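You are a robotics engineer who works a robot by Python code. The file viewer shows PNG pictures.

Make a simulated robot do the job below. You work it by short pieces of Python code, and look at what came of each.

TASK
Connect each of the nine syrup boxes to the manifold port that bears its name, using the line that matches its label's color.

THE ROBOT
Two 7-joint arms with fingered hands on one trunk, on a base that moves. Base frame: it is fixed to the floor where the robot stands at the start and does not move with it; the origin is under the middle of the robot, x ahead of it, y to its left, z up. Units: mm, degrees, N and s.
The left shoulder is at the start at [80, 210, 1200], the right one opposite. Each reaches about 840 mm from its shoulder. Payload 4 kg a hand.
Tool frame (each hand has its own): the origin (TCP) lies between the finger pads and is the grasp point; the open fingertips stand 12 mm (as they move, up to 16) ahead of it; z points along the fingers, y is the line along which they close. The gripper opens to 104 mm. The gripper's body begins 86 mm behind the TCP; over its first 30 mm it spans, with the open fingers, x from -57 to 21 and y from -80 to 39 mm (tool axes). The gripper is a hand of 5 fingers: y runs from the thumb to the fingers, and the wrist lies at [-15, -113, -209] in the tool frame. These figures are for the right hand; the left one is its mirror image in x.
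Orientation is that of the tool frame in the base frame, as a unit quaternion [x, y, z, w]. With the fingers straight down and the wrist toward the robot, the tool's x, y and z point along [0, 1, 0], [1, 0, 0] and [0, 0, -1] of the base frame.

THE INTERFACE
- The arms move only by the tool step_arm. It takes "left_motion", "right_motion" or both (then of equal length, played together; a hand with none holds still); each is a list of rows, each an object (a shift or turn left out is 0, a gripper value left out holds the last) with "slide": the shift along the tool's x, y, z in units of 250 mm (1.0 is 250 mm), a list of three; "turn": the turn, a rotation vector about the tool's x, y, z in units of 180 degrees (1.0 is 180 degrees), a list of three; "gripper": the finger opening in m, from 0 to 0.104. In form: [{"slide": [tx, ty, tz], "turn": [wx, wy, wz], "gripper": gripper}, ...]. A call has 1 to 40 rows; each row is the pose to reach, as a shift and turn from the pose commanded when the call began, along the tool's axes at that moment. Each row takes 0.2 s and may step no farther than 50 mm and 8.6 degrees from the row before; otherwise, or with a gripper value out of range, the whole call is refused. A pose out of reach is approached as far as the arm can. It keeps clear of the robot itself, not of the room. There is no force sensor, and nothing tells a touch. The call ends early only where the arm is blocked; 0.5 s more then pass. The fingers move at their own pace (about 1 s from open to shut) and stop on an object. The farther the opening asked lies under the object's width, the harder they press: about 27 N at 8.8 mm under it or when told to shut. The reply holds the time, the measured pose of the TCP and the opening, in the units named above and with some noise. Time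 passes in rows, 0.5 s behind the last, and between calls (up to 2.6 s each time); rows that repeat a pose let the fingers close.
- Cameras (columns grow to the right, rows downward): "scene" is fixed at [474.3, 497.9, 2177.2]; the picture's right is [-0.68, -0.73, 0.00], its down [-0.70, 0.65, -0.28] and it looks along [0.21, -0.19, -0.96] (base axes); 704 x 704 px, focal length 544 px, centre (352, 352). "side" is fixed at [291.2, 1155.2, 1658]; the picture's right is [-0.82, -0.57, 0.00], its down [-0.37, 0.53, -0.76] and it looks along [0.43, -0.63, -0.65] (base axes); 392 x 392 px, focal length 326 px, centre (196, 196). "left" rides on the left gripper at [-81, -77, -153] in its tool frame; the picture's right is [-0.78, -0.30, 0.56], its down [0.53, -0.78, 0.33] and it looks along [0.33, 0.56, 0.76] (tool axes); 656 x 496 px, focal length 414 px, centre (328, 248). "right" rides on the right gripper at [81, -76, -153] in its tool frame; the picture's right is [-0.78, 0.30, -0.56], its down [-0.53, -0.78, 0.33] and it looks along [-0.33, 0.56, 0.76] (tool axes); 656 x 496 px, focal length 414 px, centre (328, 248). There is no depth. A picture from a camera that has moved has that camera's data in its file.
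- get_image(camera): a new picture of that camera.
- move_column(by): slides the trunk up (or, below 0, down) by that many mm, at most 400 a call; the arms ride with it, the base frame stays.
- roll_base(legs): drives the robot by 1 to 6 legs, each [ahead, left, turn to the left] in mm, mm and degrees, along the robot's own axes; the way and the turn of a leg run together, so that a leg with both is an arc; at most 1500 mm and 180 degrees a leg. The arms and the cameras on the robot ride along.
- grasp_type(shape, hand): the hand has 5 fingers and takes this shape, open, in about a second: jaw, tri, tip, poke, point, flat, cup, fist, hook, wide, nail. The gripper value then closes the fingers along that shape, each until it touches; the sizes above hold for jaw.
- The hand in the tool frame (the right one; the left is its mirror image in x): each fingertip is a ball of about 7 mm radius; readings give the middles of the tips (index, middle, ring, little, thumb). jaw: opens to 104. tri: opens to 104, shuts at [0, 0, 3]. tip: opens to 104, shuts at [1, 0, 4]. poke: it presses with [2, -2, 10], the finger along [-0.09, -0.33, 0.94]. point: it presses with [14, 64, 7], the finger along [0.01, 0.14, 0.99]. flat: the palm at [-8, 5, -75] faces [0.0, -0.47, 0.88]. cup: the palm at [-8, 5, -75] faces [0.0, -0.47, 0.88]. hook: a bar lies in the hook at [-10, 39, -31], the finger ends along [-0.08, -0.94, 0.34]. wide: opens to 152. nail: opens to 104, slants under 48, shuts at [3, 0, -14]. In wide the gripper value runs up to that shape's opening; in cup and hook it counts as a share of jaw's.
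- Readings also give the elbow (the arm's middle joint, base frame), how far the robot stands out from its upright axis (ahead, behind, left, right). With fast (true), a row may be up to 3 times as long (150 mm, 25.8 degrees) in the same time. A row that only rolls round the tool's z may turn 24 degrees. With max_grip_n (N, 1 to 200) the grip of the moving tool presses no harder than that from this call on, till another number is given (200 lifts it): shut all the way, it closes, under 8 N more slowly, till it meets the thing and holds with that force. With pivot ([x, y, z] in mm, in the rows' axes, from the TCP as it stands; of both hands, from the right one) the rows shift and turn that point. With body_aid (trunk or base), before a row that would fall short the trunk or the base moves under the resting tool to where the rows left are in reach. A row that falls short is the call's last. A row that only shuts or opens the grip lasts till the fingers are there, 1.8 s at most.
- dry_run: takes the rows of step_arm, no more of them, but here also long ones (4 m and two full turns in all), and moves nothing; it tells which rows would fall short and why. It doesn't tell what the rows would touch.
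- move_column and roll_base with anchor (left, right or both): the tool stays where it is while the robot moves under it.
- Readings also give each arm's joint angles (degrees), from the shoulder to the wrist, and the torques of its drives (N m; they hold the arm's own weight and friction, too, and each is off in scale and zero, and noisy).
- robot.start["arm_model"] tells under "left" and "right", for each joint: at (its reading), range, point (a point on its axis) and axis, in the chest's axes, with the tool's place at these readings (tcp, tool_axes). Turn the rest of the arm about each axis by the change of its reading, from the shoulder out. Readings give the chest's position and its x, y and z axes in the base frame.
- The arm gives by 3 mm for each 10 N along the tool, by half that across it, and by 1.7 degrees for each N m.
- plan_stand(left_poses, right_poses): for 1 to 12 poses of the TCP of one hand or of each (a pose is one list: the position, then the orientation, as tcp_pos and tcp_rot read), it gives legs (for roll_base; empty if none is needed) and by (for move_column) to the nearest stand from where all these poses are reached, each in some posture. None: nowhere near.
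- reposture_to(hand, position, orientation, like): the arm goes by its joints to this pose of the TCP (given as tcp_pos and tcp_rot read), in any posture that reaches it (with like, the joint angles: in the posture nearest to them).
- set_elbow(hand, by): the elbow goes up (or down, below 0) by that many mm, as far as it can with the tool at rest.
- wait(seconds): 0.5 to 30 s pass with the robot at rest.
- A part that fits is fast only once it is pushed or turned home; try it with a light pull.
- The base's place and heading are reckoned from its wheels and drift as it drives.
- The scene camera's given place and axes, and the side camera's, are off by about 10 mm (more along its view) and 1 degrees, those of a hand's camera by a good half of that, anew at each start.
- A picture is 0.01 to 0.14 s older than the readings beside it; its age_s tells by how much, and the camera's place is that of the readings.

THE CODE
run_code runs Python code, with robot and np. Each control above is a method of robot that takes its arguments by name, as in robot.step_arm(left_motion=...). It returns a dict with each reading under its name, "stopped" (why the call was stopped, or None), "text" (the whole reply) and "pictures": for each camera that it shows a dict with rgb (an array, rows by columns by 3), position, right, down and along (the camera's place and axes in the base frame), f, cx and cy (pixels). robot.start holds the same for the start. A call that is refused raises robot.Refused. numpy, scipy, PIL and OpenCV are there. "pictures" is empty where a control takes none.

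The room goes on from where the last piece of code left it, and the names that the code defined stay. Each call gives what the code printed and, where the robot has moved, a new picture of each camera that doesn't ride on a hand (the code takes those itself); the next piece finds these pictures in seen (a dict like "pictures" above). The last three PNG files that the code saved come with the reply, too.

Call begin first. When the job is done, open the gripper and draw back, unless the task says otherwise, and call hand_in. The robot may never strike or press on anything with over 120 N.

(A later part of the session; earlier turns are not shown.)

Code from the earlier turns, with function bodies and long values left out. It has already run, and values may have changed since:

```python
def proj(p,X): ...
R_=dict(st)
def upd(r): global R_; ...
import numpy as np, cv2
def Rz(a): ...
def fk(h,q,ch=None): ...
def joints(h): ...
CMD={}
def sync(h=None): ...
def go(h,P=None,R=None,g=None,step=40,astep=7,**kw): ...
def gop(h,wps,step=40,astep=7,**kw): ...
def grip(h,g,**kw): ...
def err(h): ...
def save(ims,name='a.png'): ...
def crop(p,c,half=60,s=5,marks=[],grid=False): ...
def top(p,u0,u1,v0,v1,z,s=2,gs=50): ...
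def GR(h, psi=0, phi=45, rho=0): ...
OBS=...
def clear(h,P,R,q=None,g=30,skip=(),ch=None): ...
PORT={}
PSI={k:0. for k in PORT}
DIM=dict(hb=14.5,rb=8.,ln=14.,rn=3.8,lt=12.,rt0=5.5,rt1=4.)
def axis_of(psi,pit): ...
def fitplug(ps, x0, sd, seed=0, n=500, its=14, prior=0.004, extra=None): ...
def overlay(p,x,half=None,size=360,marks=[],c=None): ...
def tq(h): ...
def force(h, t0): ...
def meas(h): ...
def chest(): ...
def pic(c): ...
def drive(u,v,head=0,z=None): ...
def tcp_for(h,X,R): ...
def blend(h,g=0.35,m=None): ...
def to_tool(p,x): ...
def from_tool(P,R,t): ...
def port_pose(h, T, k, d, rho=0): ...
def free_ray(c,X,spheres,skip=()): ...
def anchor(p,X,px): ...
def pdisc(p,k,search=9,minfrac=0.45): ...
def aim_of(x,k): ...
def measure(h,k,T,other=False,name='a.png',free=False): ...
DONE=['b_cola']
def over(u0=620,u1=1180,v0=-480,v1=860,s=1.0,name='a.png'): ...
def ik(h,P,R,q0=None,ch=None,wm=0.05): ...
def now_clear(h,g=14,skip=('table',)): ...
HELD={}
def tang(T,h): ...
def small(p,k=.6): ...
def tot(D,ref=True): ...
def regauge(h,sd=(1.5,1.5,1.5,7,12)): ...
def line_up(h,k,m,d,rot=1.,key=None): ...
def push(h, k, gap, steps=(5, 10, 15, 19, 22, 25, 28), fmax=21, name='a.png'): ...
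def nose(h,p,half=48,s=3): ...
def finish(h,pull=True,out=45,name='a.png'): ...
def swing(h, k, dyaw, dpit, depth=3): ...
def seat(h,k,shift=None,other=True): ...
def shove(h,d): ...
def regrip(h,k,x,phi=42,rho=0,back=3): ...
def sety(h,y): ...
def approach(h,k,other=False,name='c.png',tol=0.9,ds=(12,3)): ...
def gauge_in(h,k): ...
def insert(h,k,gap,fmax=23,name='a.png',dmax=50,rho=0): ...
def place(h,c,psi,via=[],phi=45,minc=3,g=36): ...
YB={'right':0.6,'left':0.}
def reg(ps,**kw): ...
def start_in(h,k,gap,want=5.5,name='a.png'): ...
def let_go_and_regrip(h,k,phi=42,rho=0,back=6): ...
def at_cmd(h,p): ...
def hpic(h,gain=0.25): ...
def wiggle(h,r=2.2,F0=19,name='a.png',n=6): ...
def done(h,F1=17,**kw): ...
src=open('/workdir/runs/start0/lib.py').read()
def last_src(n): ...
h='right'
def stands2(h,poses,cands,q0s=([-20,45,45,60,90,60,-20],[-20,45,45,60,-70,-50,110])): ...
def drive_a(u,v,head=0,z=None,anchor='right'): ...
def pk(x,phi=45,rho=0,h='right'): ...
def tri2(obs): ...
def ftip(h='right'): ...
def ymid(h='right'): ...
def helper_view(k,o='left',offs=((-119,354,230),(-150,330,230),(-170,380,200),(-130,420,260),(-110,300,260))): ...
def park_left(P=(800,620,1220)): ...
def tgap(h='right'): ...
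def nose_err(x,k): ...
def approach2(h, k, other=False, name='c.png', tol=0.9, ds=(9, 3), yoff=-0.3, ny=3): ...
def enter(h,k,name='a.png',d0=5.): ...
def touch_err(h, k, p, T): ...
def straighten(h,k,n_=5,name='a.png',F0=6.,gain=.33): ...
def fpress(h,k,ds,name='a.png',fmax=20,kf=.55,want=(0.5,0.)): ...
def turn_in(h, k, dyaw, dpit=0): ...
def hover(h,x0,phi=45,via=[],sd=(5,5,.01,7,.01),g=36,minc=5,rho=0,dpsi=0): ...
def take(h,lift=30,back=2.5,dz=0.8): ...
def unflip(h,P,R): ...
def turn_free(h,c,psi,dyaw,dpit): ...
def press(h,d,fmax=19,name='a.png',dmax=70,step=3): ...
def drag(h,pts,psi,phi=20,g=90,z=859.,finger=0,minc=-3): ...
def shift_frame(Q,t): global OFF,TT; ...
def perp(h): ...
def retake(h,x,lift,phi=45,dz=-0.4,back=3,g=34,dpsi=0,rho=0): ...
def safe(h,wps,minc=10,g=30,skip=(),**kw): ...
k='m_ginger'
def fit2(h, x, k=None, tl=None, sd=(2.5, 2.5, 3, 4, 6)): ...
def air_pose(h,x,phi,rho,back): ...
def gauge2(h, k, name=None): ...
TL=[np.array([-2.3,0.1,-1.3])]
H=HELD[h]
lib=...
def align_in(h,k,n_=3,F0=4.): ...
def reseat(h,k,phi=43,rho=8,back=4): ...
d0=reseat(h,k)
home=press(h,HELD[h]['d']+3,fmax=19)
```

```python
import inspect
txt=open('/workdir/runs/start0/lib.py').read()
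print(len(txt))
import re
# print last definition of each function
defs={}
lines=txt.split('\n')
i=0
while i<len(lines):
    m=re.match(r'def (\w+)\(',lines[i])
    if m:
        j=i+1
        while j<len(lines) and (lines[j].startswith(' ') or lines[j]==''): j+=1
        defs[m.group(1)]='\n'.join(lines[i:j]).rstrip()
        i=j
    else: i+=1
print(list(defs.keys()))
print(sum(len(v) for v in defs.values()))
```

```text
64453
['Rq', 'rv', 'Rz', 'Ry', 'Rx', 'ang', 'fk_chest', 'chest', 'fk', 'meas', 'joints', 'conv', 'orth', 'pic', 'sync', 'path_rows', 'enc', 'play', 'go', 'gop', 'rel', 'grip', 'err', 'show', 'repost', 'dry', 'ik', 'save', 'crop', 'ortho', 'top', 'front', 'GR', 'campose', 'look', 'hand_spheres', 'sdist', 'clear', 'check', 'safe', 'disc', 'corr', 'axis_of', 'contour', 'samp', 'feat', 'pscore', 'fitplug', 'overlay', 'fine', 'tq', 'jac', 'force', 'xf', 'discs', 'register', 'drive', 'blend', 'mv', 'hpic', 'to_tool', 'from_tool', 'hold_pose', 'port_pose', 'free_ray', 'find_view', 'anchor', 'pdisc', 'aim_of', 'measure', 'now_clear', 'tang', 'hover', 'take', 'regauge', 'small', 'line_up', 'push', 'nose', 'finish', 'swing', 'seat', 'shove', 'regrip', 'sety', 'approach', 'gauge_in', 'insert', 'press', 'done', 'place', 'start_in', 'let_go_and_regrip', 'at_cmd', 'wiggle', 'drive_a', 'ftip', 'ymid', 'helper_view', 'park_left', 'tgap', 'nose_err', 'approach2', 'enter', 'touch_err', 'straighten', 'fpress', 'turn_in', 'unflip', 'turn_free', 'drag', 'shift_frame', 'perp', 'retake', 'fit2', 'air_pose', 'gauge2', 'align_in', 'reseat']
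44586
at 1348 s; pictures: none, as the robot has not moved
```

```python
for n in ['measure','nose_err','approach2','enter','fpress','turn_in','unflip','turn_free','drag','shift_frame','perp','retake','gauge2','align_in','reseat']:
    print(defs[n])
for n in ['reg','tri2','try_look','stands2','over']:
    try: print(last_src(n))
    except Exception as e: print(n,'ERR',e)
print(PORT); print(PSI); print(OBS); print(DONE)
```

```text
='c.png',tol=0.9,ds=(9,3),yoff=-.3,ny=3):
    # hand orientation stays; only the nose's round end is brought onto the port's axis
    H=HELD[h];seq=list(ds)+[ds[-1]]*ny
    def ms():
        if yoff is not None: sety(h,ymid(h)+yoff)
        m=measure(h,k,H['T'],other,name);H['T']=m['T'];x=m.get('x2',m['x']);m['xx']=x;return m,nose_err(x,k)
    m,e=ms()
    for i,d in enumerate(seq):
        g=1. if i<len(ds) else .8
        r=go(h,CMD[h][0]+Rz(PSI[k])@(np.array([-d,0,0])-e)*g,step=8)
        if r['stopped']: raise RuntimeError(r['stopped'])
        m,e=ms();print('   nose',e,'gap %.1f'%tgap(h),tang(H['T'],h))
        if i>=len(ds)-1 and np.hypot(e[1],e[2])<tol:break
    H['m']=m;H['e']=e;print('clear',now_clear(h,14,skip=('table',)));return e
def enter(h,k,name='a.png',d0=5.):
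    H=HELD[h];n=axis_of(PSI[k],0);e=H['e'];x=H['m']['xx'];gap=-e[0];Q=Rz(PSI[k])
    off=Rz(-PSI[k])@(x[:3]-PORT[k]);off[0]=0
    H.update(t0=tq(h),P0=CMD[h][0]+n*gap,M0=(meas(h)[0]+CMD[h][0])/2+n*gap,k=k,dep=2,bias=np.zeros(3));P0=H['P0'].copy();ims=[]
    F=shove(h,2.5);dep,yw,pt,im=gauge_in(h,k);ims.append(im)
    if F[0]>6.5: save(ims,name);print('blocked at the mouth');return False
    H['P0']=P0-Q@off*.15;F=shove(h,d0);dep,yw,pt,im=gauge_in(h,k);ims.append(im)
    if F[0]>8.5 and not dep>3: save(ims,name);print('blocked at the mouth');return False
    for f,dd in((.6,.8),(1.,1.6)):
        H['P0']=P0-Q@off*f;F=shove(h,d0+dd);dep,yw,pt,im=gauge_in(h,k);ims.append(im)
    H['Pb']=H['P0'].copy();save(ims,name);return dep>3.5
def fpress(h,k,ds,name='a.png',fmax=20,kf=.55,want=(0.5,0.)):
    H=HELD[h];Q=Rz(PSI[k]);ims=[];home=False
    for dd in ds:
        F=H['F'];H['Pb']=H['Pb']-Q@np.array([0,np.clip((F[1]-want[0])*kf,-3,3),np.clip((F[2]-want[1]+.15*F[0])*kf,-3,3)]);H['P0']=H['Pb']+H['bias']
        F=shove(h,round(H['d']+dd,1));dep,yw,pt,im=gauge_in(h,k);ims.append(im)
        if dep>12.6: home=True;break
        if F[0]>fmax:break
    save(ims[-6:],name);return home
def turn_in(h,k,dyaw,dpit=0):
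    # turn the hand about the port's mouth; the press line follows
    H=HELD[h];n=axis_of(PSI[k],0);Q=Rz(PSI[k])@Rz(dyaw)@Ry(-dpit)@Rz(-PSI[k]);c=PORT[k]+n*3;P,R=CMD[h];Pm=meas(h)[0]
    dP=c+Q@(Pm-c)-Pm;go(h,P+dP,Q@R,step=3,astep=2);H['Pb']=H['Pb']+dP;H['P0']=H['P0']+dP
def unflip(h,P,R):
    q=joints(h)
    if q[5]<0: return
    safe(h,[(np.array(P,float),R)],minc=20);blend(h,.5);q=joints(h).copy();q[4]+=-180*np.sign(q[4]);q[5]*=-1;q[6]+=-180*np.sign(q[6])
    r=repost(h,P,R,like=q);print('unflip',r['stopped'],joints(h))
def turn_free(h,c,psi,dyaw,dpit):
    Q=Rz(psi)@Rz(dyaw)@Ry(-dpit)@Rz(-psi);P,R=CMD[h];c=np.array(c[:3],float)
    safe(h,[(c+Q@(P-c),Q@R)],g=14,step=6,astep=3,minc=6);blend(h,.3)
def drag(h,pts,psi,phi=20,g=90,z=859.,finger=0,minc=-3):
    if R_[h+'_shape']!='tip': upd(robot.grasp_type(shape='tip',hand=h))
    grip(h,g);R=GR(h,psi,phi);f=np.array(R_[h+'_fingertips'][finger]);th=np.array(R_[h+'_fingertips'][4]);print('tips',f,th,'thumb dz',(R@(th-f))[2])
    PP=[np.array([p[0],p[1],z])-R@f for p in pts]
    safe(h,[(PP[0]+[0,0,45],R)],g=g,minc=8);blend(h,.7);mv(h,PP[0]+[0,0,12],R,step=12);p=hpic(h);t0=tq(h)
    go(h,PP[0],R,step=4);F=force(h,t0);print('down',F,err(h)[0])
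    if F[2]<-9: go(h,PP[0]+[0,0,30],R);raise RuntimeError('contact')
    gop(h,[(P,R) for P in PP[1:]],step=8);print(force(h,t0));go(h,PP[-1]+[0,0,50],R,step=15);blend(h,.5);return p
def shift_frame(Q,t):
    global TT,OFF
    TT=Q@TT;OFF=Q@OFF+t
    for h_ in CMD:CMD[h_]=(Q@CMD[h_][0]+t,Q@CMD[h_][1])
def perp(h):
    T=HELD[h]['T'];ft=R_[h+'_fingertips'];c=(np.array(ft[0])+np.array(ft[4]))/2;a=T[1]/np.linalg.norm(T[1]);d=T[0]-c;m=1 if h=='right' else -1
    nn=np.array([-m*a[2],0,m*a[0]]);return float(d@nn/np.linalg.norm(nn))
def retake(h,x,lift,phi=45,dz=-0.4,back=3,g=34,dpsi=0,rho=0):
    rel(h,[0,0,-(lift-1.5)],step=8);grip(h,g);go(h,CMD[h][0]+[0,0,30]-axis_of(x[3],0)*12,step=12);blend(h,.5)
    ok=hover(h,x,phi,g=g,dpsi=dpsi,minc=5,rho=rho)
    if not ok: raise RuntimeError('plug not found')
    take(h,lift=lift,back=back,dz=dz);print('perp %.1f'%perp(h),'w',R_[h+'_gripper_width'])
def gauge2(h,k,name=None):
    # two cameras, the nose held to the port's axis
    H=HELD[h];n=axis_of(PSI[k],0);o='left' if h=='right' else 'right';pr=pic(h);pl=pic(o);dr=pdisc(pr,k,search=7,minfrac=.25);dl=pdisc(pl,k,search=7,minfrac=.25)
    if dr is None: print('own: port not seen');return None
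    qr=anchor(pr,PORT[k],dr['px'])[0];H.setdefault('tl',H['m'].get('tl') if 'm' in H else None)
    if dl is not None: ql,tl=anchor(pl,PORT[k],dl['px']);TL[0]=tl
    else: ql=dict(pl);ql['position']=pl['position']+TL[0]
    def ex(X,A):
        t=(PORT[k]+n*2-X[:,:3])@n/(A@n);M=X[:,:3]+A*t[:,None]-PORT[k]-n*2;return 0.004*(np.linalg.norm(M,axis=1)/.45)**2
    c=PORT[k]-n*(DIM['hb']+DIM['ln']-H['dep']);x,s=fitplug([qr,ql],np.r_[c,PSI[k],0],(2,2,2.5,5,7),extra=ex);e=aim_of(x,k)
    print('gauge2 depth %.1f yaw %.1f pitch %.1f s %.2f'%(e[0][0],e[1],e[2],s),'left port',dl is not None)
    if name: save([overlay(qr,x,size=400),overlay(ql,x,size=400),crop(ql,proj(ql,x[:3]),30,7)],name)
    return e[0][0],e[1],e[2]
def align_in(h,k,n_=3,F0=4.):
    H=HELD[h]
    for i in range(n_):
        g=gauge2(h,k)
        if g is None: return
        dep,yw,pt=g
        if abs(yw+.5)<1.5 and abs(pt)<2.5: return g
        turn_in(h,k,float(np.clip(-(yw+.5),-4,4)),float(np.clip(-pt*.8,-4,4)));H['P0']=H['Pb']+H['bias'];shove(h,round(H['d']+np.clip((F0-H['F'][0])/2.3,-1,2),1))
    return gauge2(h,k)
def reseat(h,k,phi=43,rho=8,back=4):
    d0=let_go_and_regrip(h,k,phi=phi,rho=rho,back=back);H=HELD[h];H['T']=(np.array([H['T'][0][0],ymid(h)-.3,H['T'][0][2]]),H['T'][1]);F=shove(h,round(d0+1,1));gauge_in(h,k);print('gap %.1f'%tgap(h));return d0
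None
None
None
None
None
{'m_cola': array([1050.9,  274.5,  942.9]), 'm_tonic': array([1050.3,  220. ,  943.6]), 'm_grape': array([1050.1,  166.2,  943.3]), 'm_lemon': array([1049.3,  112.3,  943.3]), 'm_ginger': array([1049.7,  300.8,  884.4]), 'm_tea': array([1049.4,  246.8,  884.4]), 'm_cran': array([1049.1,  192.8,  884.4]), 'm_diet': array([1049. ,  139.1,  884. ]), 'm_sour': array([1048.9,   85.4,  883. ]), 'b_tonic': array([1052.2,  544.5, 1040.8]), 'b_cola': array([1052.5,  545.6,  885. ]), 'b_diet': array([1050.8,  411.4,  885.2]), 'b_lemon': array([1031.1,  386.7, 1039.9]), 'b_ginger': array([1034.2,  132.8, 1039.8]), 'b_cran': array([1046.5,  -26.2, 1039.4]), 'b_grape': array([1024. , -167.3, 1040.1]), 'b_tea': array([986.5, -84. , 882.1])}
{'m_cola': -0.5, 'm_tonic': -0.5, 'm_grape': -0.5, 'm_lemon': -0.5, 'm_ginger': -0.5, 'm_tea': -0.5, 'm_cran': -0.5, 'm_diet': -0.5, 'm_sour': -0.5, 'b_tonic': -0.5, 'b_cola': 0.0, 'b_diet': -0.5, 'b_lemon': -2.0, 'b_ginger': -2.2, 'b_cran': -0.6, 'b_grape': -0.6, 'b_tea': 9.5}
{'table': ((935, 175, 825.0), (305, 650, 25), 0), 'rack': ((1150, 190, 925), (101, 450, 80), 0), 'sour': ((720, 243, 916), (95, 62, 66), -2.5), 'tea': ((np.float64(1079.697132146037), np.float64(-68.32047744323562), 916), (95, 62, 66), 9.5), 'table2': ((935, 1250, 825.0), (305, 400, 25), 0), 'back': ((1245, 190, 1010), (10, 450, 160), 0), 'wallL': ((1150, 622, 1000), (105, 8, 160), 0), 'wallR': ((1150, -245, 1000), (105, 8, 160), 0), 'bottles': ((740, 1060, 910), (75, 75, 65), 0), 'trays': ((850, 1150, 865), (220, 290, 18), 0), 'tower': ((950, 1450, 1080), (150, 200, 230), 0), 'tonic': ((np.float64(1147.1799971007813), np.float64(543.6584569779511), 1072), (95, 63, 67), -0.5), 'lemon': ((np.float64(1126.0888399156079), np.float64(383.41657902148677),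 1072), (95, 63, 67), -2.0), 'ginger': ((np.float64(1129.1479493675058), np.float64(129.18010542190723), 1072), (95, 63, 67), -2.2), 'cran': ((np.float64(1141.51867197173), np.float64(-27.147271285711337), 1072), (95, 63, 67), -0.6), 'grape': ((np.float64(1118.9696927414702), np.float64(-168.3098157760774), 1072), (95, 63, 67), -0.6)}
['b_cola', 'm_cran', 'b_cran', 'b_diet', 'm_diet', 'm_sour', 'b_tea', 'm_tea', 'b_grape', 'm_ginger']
at 1348 s; pictures: none, as the robot has not moved
```

```python
for n in ['reg','tri2','try_look','stands2','over','fit_held','tcp_for']:
    try: last_src(n)
    except Exception as e: print(n,'ERR',e)
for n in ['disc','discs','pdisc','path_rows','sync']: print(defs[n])
```

```text
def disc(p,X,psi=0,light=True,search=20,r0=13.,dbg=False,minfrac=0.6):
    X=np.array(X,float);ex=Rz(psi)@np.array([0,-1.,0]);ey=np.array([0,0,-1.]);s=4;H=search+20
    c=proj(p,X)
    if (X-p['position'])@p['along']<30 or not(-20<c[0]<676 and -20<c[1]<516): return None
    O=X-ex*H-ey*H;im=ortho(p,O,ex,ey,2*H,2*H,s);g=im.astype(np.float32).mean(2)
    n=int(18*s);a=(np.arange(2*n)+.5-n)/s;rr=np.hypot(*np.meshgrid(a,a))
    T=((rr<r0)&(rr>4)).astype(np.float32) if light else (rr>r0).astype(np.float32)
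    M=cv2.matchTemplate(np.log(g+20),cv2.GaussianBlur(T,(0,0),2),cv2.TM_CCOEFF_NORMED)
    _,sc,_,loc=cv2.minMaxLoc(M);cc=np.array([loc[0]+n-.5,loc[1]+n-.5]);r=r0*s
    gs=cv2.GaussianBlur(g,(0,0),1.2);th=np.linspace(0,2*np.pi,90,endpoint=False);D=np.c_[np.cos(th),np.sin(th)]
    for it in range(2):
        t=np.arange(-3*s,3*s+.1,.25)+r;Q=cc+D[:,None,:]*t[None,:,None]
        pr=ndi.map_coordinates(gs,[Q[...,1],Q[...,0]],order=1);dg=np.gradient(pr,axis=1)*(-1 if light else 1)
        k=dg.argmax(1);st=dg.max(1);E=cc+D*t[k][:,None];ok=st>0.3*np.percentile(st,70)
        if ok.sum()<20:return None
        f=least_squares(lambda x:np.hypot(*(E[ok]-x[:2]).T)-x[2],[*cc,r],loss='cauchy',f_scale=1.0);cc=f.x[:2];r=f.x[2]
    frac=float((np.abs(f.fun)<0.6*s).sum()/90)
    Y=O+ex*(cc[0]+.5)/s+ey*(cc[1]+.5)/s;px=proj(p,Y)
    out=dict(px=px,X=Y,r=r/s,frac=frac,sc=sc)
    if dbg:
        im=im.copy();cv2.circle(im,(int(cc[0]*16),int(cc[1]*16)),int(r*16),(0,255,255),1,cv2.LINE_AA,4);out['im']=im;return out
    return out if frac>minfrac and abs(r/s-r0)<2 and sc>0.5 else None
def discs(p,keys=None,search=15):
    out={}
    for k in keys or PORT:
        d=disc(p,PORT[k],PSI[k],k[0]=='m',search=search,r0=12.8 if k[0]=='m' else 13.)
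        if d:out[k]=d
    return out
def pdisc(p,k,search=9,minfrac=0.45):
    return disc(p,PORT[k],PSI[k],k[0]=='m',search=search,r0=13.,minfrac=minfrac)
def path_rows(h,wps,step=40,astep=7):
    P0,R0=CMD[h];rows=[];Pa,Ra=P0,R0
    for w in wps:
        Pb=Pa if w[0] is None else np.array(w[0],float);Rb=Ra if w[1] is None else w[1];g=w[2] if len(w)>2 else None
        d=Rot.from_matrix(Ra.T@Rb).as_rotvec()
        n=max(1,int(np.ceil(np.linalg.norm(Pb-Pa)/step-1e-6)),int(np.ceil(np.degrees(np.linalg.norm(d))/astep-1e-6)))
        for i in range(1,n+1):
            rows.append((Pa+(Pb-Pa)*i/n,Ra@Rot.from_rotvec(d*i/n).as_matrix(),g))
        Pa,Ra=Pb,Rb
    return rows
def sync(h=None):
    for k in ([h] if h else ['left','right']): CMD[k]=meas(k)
at 1348 s; pictures: none, as the robot has not moved
```

```python
print(len(src))
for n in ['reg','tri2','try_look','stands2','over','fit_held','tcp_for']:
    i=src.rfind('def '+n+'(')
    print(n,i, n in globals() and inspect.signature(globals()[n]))
print(meas('left')[0],meas('right')[0],joints('right'),chest()[0])
park_left((800,760,1200))
ps=pic('scene');pd=pic('side')
save([top(ps,620,1080,-400,860,858,s=1.2)],'a.png')
```

```text
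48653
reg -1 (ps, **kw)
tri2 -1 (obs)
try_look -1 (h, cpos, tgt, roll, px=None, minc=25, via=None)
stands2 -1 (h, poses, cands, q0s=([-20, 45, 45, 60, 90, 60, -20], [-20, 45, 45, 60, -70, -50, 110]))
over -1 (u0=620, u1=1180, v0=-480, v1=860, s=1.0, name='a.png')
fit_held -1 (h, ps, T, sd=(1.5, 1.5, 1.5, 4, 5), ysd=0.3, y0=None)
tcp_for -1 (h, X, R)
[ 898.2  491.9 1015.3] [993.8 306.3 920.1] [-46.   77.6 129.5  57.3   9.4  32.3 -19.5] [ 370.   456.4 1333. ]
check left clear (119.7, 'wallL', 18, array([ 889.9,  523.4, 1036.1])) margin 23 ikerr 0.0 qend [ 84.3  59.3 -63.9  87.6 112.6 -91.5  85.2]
at 1351 s; pictures: scene, side, a.png
```

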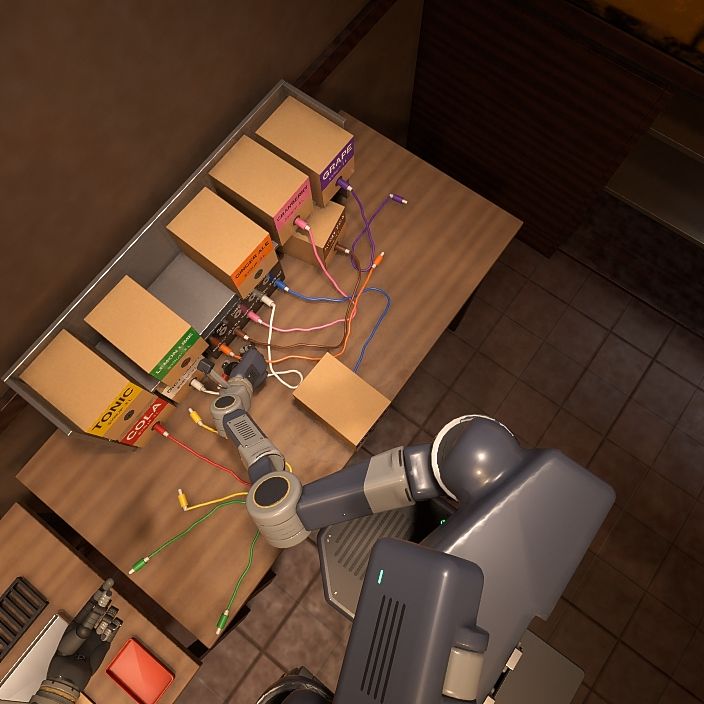

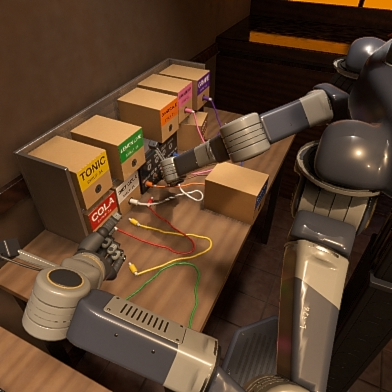

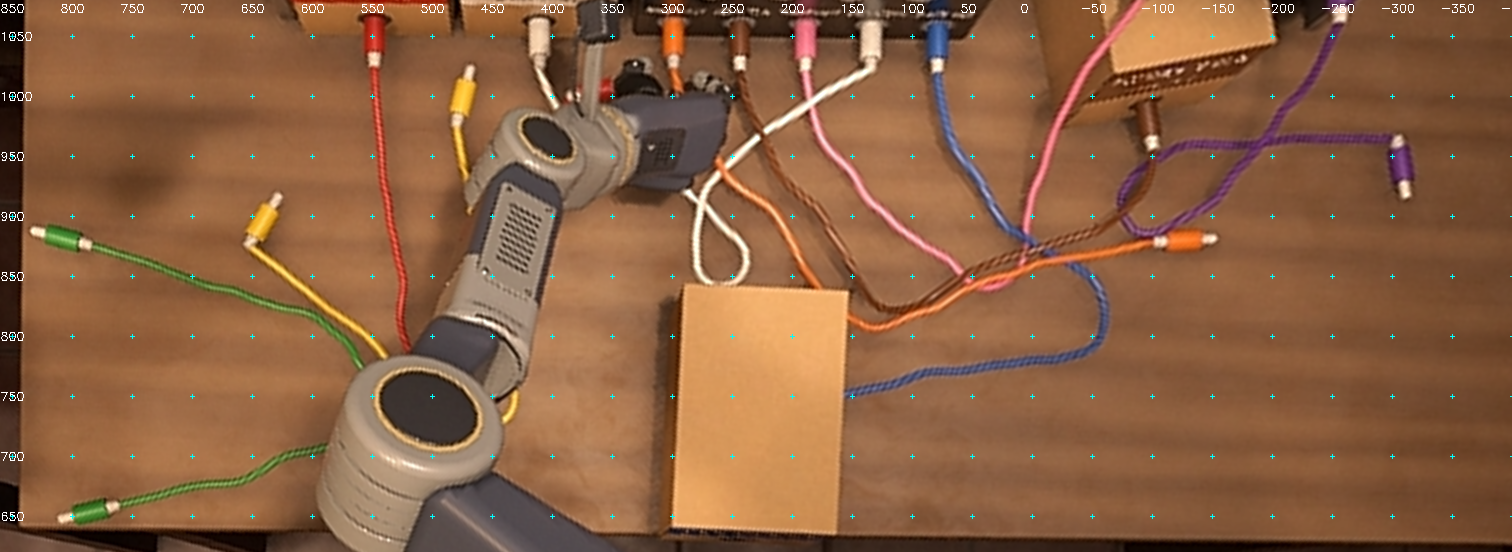

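```python
h='right'
R=GR(h,0,40)
safe(h,[(CMD[h][0]+[-40,20,60],CMD[h][1]),(np.array([930,390,1010.]),R)],minc=10);blend(h,.6)
print(joints(h),R_['right_elbow'] if 'right_elbow' in R_ else [k for k in R_])
p=hpic(h);ps=pic('scene')
save([p],'a.png');save([top(p,820,1080,200,620,858,s=2.5)],'b.png');save([top(ps,620,1080,100,860,858,s=1.6)],'c.png')
```

```text
check right clear (45.0, 'sour', 12, array([953.8, 325.9, 980.2])) margin 21 ikerr 0.0 qend [-72.4  80.3 114.7  74.6  31.8  40.2 -38.5]
[-67.2  88.8 127.7  75.    6.3  36.3 -22.6] [444.4, 631.3, 1341.6]
at 1352 s; pictures: scene, side, a.png, b.png, c.png
```

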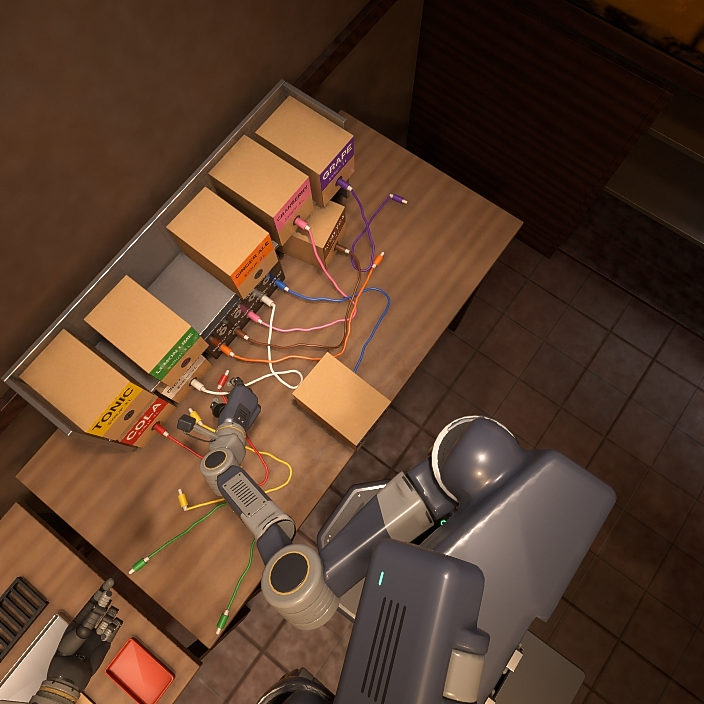

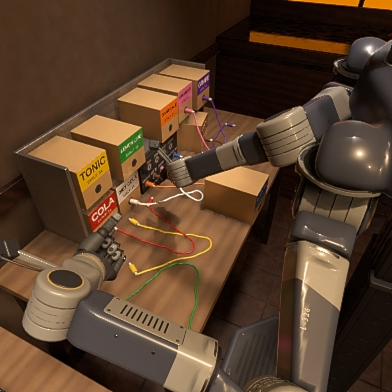

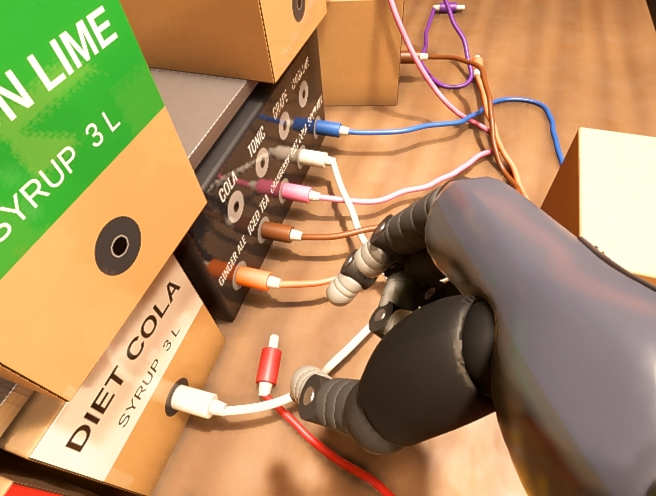

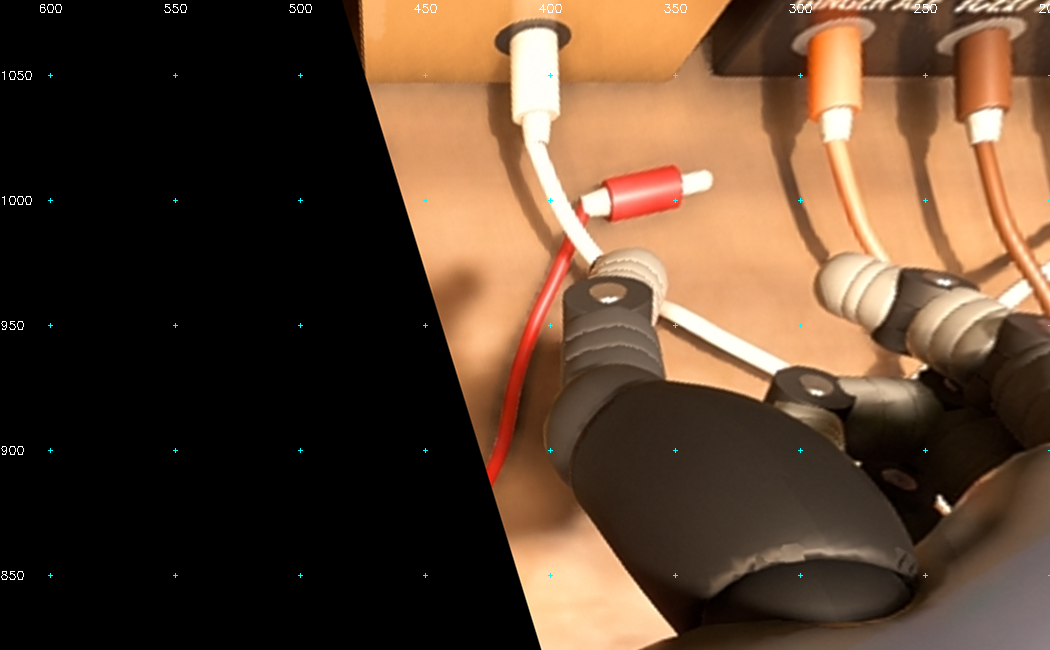

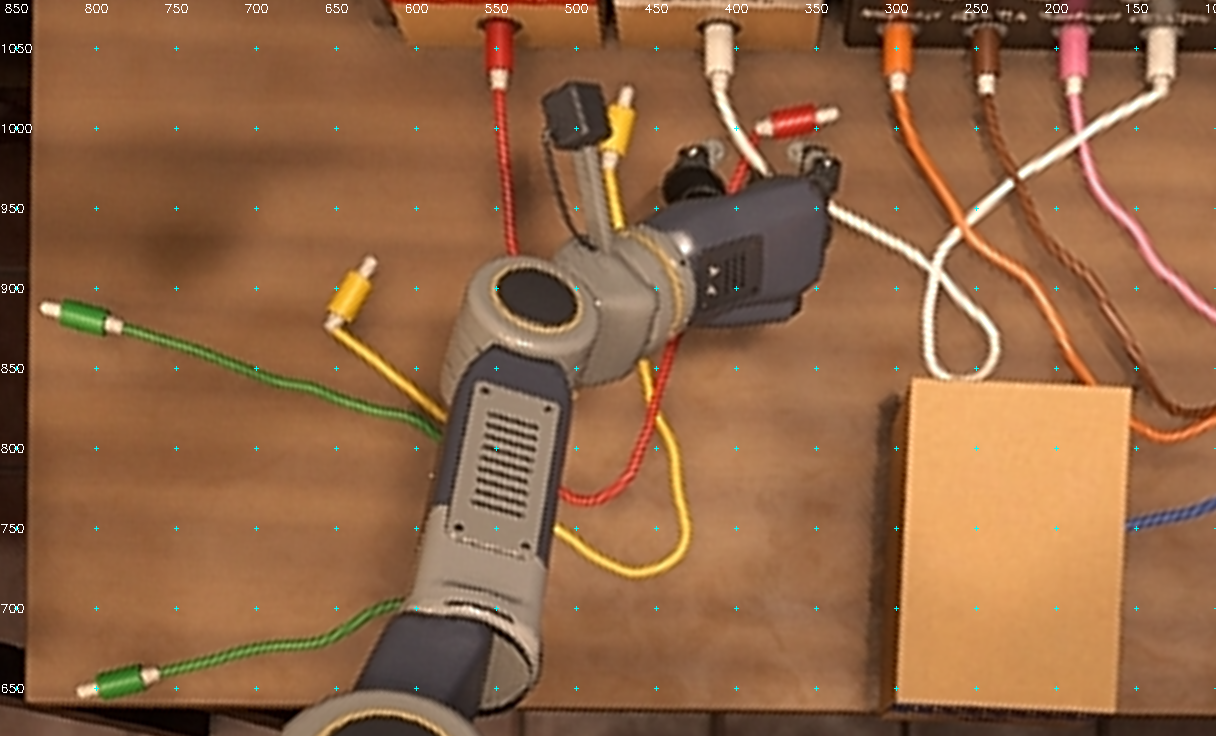

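```python
print(R_['right_fingertips'],R_['right_shape'],DIM,YB)
T0=HELD[h]['T'];print(T0,tang(T0,h))
Tn=to_tool({'tool':(tcp_for(h,np.array([900,400,858.]),GR(h,0,45))-axis_of(0,0)*2.5,GR(h,0,45))},np.array([900,400,858,0,0.]));print(Tn,tang(Tn,h))
poses=[(np.array([790,494,862.]),GR(h,0,20)),(np.array([738,468,862.]),GR(h,0,20)),(tcp_for(h,np.array([920,418,858.]),GR(h,-18,45)),GR(h,-18,45)),port_pose(h,Tn,'m_cola',20),port_pose(h,Tn,'m_cola',-14),port_pose(h,Tn,'m_tonic',0),(tcp_for(h,np.array([1003,472,858.]),GR(h,-8,45)),GR(h,-8,45))]
for P,R in poses: print(P,clear(h,P,R,None,14,skip=('table',)))
def mkch(u,v,hd,z):
    c,C=chest();a=np.degrees(np.arctan2(C[1,0],C[0,0]));return np.array([u,v,z],float),Rz(hd-a)@C
for st in [(370,456,0,1333),(370,560,0,1333),(370,620,0,1300),(370,700,0,1300),(340,620,0,1250)]:
    print(st)
    for q0 in ([-20,45,45,60,90,60,-20],[-20,45,45,60,-70,-50,110]):
        out=[]
        for P,R in poses:
            q,e,m=ik(h,P,R,q0,mkch(*st));out.append('%4.1f/%3d q6 %3d'%(e,m,q[5]))
        print('   ',' | '.join(out))
```

```text
[[0.1, 24.0, 4.0], [-8.7, -3.5, -47.6], [-24.7, -6.8, -56.3], [-35.0, -8.6, -61.3], [0.4, -24.1, 3.6]] tip {'hb': 14.0, 'rb': 8.1, 'ln': 14.4, 'rn': 3.7, 'lt': 10.0, 'rt0': 5.5, 'rt1': 4} {'right': 0.6, 'left': 0.0}
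(array([ 2.1, -0.3,  4.3]), array([ 0.7, -0.2,  0.7])) (44.4, -10.9)
(array([2.8, 0. , 4.8]), array([0.7, 0. , 0.7])) (45.0, 0.0)
[790. 494. 862.] (141.8, 'sour', 6)
[738. 468. 862.] (113.6, 'sour', 6)
[917.3 418.9 859.4] (96.0, 'sour', 6)
[997.2 275.  944.3] (36.4, 'rack', 0)
[1031.2  274.7  944.3] (2.4, 'rack', 0)
[1016.6  220.3  945. ] (17.0, 'rack', 0)
[1000.2  472.4  859.4] (35.3, 'rack', 0)
(370, 456, 0, 1333)
     0.0/ 20 q6  94 |  0.0/ 12 q6 102 |  0.0/ 13 q6  83 |  0.0/ 52 q6  62 |  0.0/ 52 q6  58 |  0.0/ 50 q6  55 | 27.2/  0 q6  69
     0.0/ 17 q6 -97 |  0.0/ 12 q6 -102 |  9.3/  0 q6 -80 |  0.0/ 42 q6 -62 |  0.0/ 40 q6 -59 |  0.0/ 48 q6 -55 | 29.2/  0 q6 -68
(370, 560, 0, 1333)
     0.0/ 17 q6  97 |  0.0/ 10 q6 104 |  0.0/ 37 q6  77 |  0.0/ 43 q6  53 |  0.0/ 48 q6  50 |  0.0/ 40 q6  46 |  0.0/ 12 q6  68
     0.0/ 17 q6 -97 |  0.0/ 10 q6 -104 |  0.0/  9 q6 -78 |  0.0/ 56 q6 -52 |  0.0/ 54 q6 -49 |  0.0/ 63 q6 -45 |  0.1/  2 q6 -69
(370, 620, 0, 1300)
     0.0/ 14 q6 100 |  0.0/  9 q6 105 |  0.0/ 38 q6  76 |  0.0/ 34 q6  52 |  0.0/ 39 q6  49 |  0.0/ 31 q6  46 |  0.0/ 38 q6  65
     0.0/ 14 q6 -100 |  0.0/  9 q6 -105 |  0.0/ 21 q6 -77 |  0.0/ 64 q6 -50 |  0.0/ 64 q6 -47 |  0.0/ 66 q6 -44 |  0.0/ 20 q6 -66
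(370, 700, 0, 1300)
     0.0/ 20 q6  94 |  0.1/ 18 q6  96 |  0.0/ 45 q6  69 |  0.1/ 26 q6  45 |  0.0/ 31 q6  43 |  0.0/ 22 q6  40 |  0.0/ 48 q6  58
     0.0/ 20 q6 -94 |  0.0/ 20 q6 -94 |  0.0/ 29 q6 -69 |  0.0/ 70 q6 -44 |  0.0/ 61 q6 -41 |  0.0/ 60 q6 -38 |  0.0/ 30 q6 -59
(340, 620, 0, 1250)
     0.0/ 13 q6 101 |  0.0/  6 q6 108 |  0.0/ 37 q6  77 |  0.0/ 35 q6  55 |  0.0/ 41 q6  52 |  0.0/ 33 q6  50 |  0.0/ 39 q6  67
     0.0/ 13 q6 -101 |  0.0/  6 q6 -108 |  0.0/ 29 q6 -78 |  0.0/ 60 q6 -54 |  0.0/ 62 q6 -51 |  0.0/ 64 q6 -48 |  0.0/ 27 q6 -68
at 1352 s; pictures: none, as the robot has not moved
```

```python
safe(h,[(np.array([870,300,1080.]),GR(h,0,40))],minc=15);blend(h,.6)
print(joints(h))
drive(370,660,0,1300)
safe(h,[(np.array([900,400,1030.]),GR(h,0,40))],minc=15);blend(h,.6)
p=hpic(h);print(reg([p],search=22));print(joints(h))
save([p],'a.png')
```

```text
check right clear (66.2, 'sour', 10, array([ 900.5,  344.5, 1044.6])) margin 22 ikerr 0.0 qend [-75.3  97.8 120.4 104.6  24.5  20.7 -46.6]
[-81.2  87.  111.7 105.   53.7  27.9 -67.7]
chest [ 369.4  668.7 1300.6] 1.8
check right clear (91.3, 'sour', 10, array([ 900.,  400., 1030.])) margin 28 ikerr 0.1 qend [ -59.7   86.   114.1  106.2   95.9   16.1 -119.4]
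register [ 1.5 -5.  -0.5 -0.7] n 6 res med 0.6 max 1.2 []
[ 1.5 -5.  -0.5 -0.7]
[ -63.5   77.6  107.2  107.    99.8   25.5 -116.6]
at 1360 s; pictures: scene, side, a.png
```

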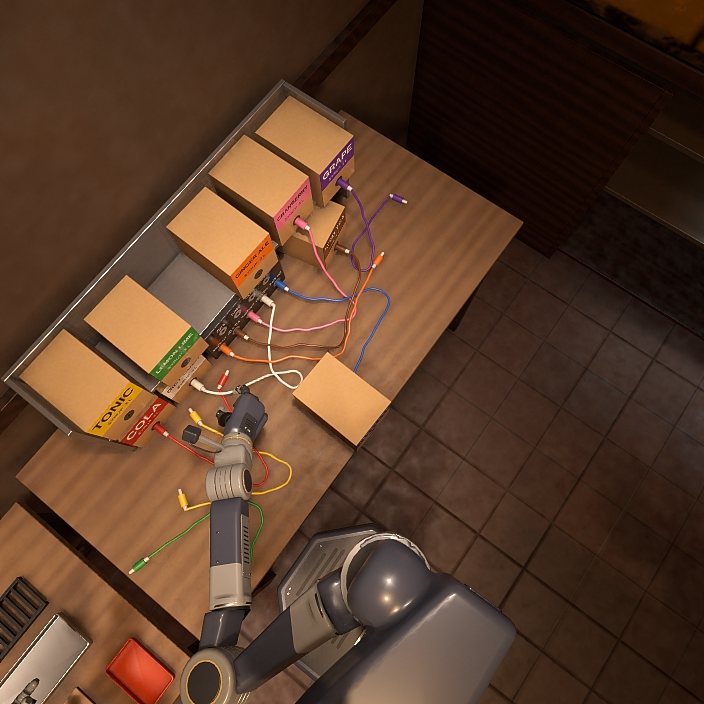

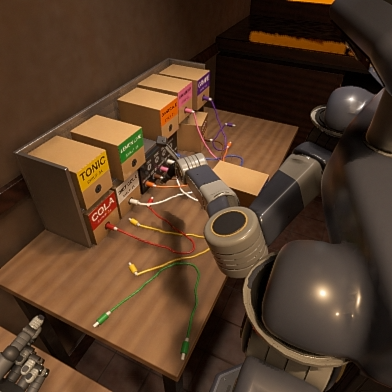

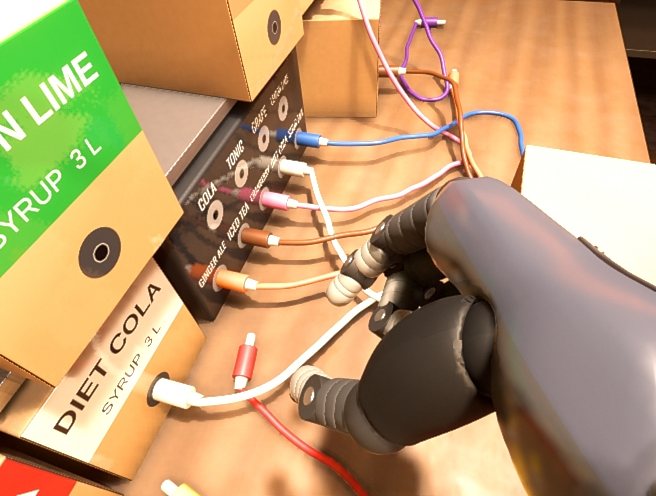

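```python
print(R_['right_elbow'])
P,R=np.array([800,470,1020.]),GR(h,0,35)
q,e,m=ik(h,P,R,[-20,45,45,60,-70,-50,110]);print(q,e,m,fk(h,q)[2][3])
q2,e,m=ik(h,P,R,[-20,45,45,60,90,60,-20]);print(q2,e,m,fk(h,q2)[2][3])
r=upd(robot.set_elbow(hand=h,by=-200));sync(h);print(r['stopped'],joints(h),fk(h,joints(h))[2][3],meas(h)[0])
```

```text
[420.1, 831.6, 1239.1]
[ -49.2    4.9   21.5  119.4  -52.7 -105.2  107.3] 0.014534464412853177 9.832004838459909 [457.  473.3 998.7]
[-48.2   4.9  20.5 119.5 127.4 105.3 -72.7] 0.0187060180060769 9.74701441840908 [457.3 472.9 998.7]
None [-63.2  33.6  72.1 107.  119.7  67.7 -96.4] [ 510.6  616.3 1045.4] [ 904.   395.4 1030.8]
at 1362 s; pictures: scene, side
```

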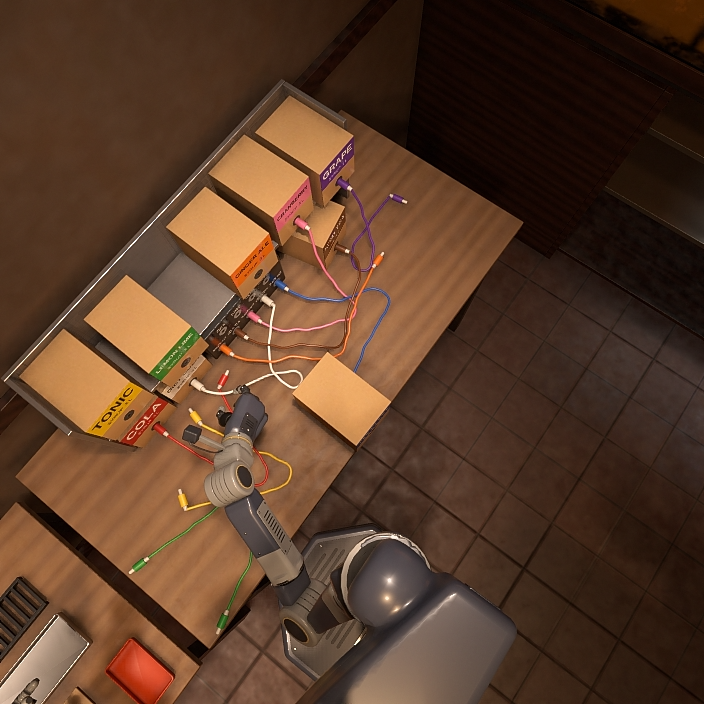

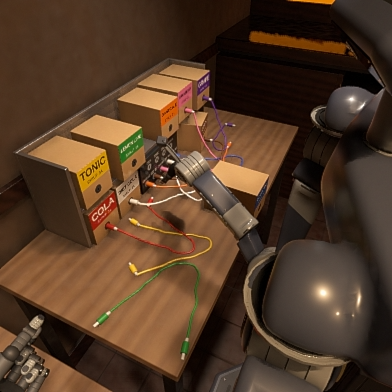

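```python
grip(h,4)
R=GR(h,0,30)
safe(h,[(np.array([790,480,930.]),R)],minc=15,g=4);blend(h,.7)
p=hpic(h);print(joints(h),R_['right_fingertips'])
save([p],'a.png');save([top(p,680,960,380,620,853,s=3,gs=20)],'b.png')
```

```text
check right clear (65.0, 'table', 1, array([790., 480., 930.])) margin 14 ikerr 0.0 qend [-76.4  -3.1  44.7 108.6 134.9 101.3 -58.1]
[-106.5   43.7  110.4  108.8  102.6   60.6  -79.1] [[1.3, 9.7, 3.9], [-8.7, -3.5, -47.6], [-24.7, -6.8, -56.3], [-36.0, -9.4, -61.4], [-0.1, -10.4, 3.3]]
at 1366 s; pictures: scene, side, a.png, b.png
```

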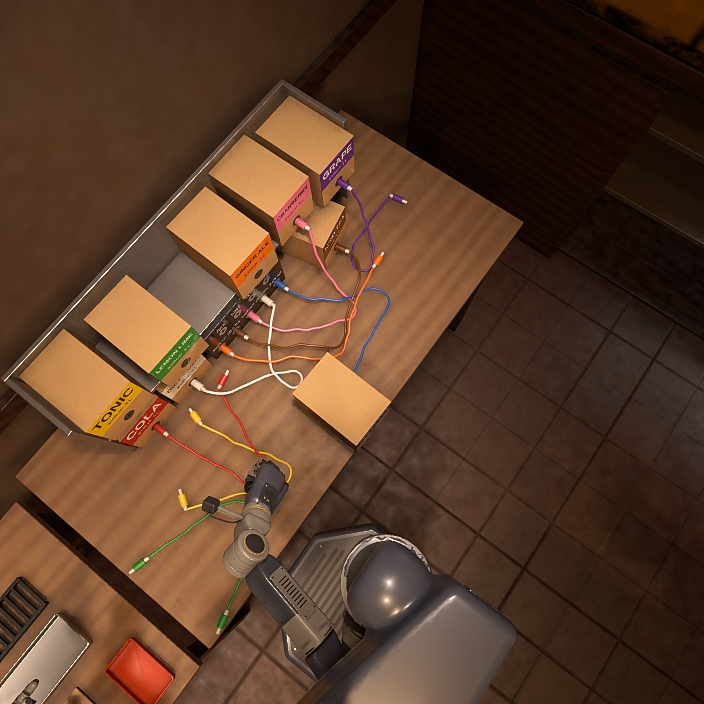

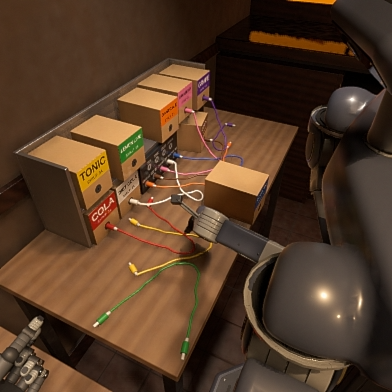

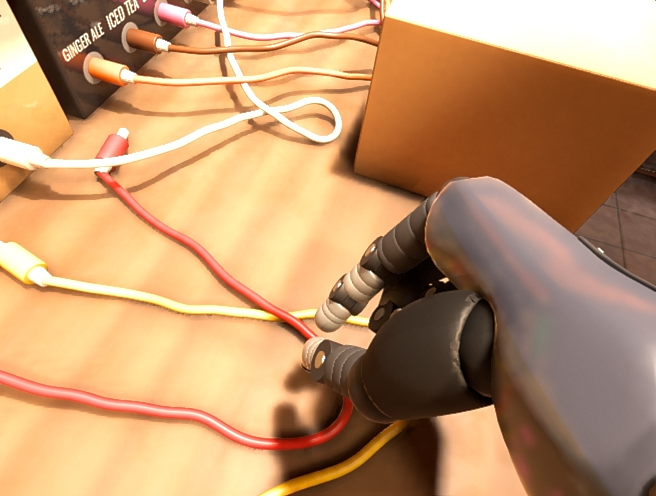

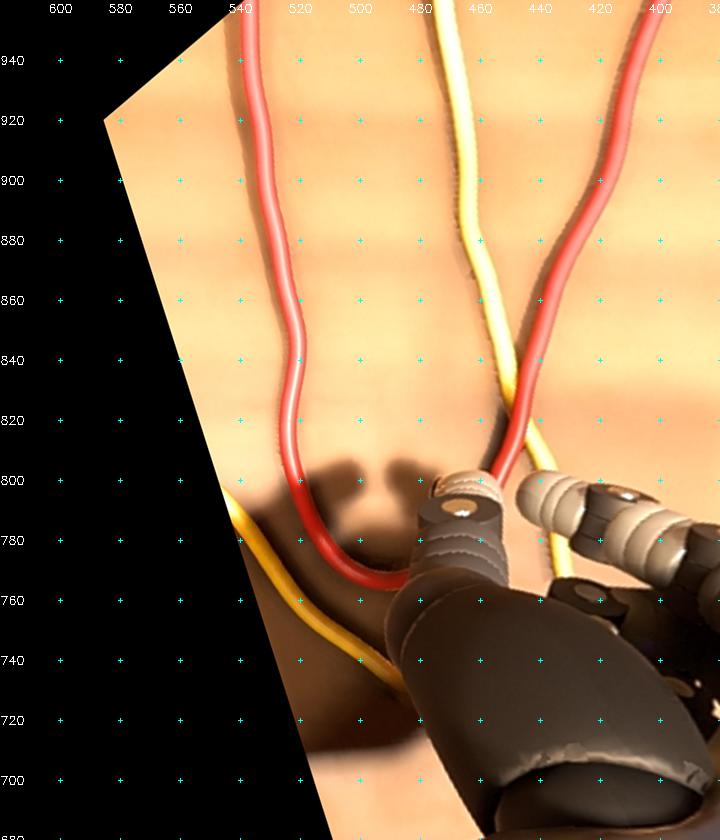

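```python
grip(h,0);R=GR(h,0,24)
ft=R_['right_fingertips'];fc=(np.array(ft[0])+np.array(ft[4]))/2;print(fc)
def TP(u,v,z,R): return np.array([u,v,z],float)-R@fc
safe(h,[(TP(800,490,880,R),R)],minc=3,g=0,step=15);blend(h,.6);p0=hpic(h);t0=tq(h)
go(h,TP(800,490,858.8,R),R,step=4);F=force(h,t0);print('down',F,err(h)[0]);p1=pic(h)
if F[2]>-9:
    gop(h,[(TP(775,487,858.8,R),R),(TP(742,472,858.8,R),R)],step=5);print(force(h,t0));p2=pic(h)
    go(h,TP(752,475,858.8,R),R,step=5)
go(h,CMD[h][0]+[20,0,70],step=15);blend(h,.5);p=hpic(h)
save([small(p1),small(p2)],'a.png');save([p],'b.png');save([top(p,700,1040,340,600,858,s=2.5,gs=20)],'c.png')
```

```text
[ 1.5 -0.7  3.5]
check right clear (18.3, 'table', 1, array([797.2, 489.3, 882.6])) margin 8 ikerr 0.0 qend [-94.3  50.3 112.2  98.   94.8  52.7 -80.2]
down [-1.  -0.5 -2.2] [ 2.7 -0.2  0.5]
[-10.5  -1.2  -3.4]
at 1376 s; pictures: scene, side, a.png, b.png, c.png
```

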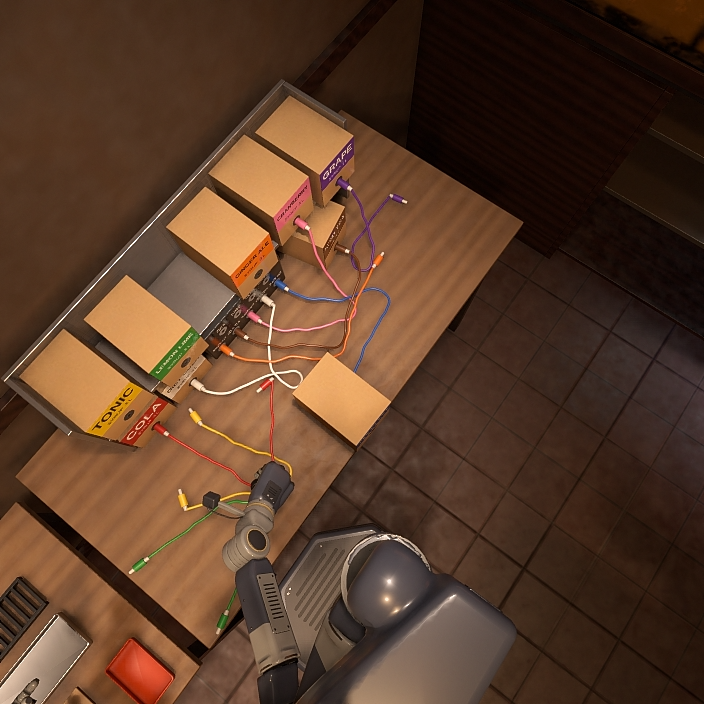

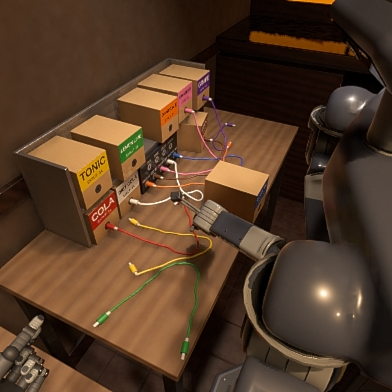

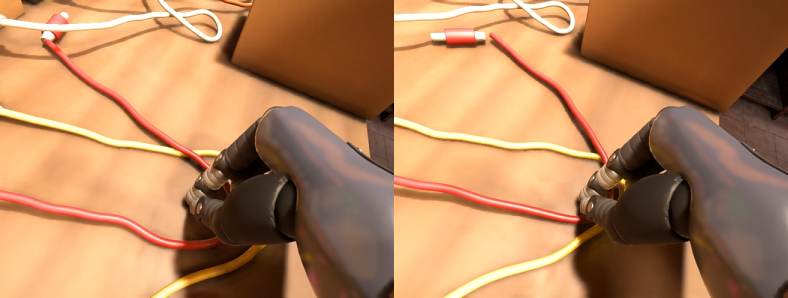

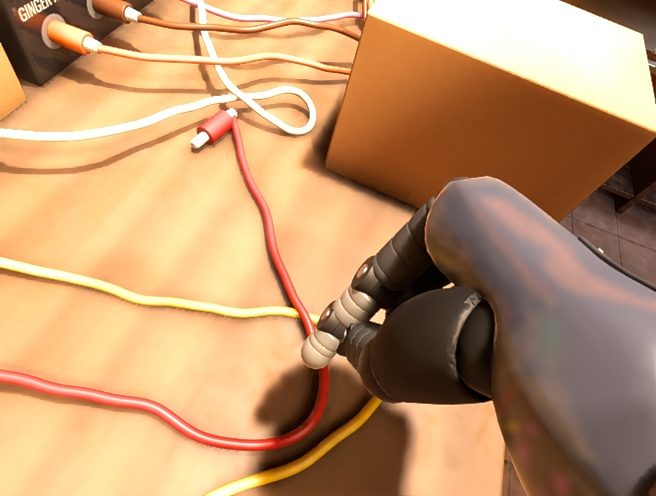

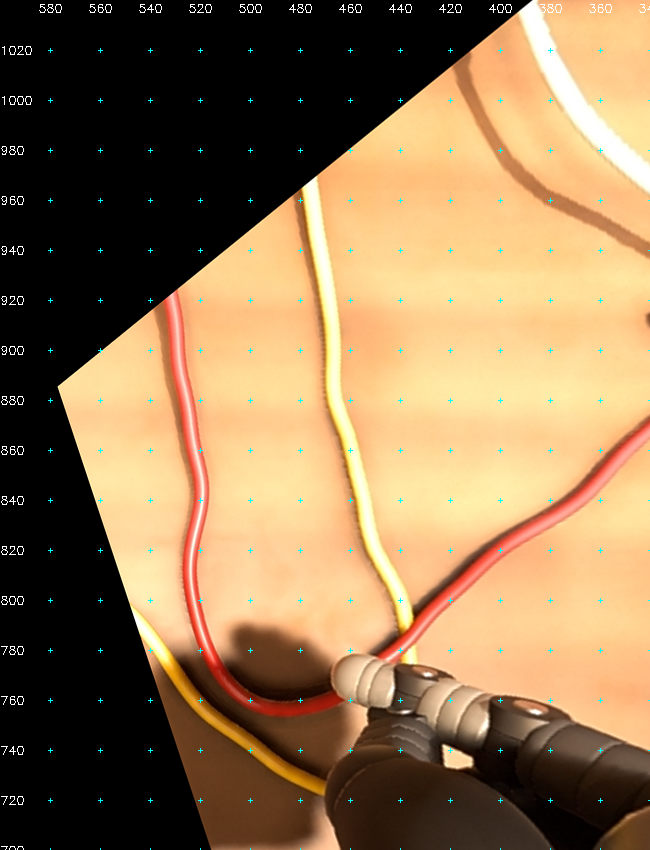

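```python
grip(h,34)
p=hpic(h);ps=pic('scene')
save([top(p,780,1040,220,480,858,s=3,gs=20),top(ps,780,1040,220,480,858,s=3,gs=20)],'c.png');print(ftip())
```

```text
(array([-0.3, 23.8,  3.7]), array([  0.3, -24.4,   3.2]), 32.5)
at 1377 s; pictures: scene, side, c.png
```

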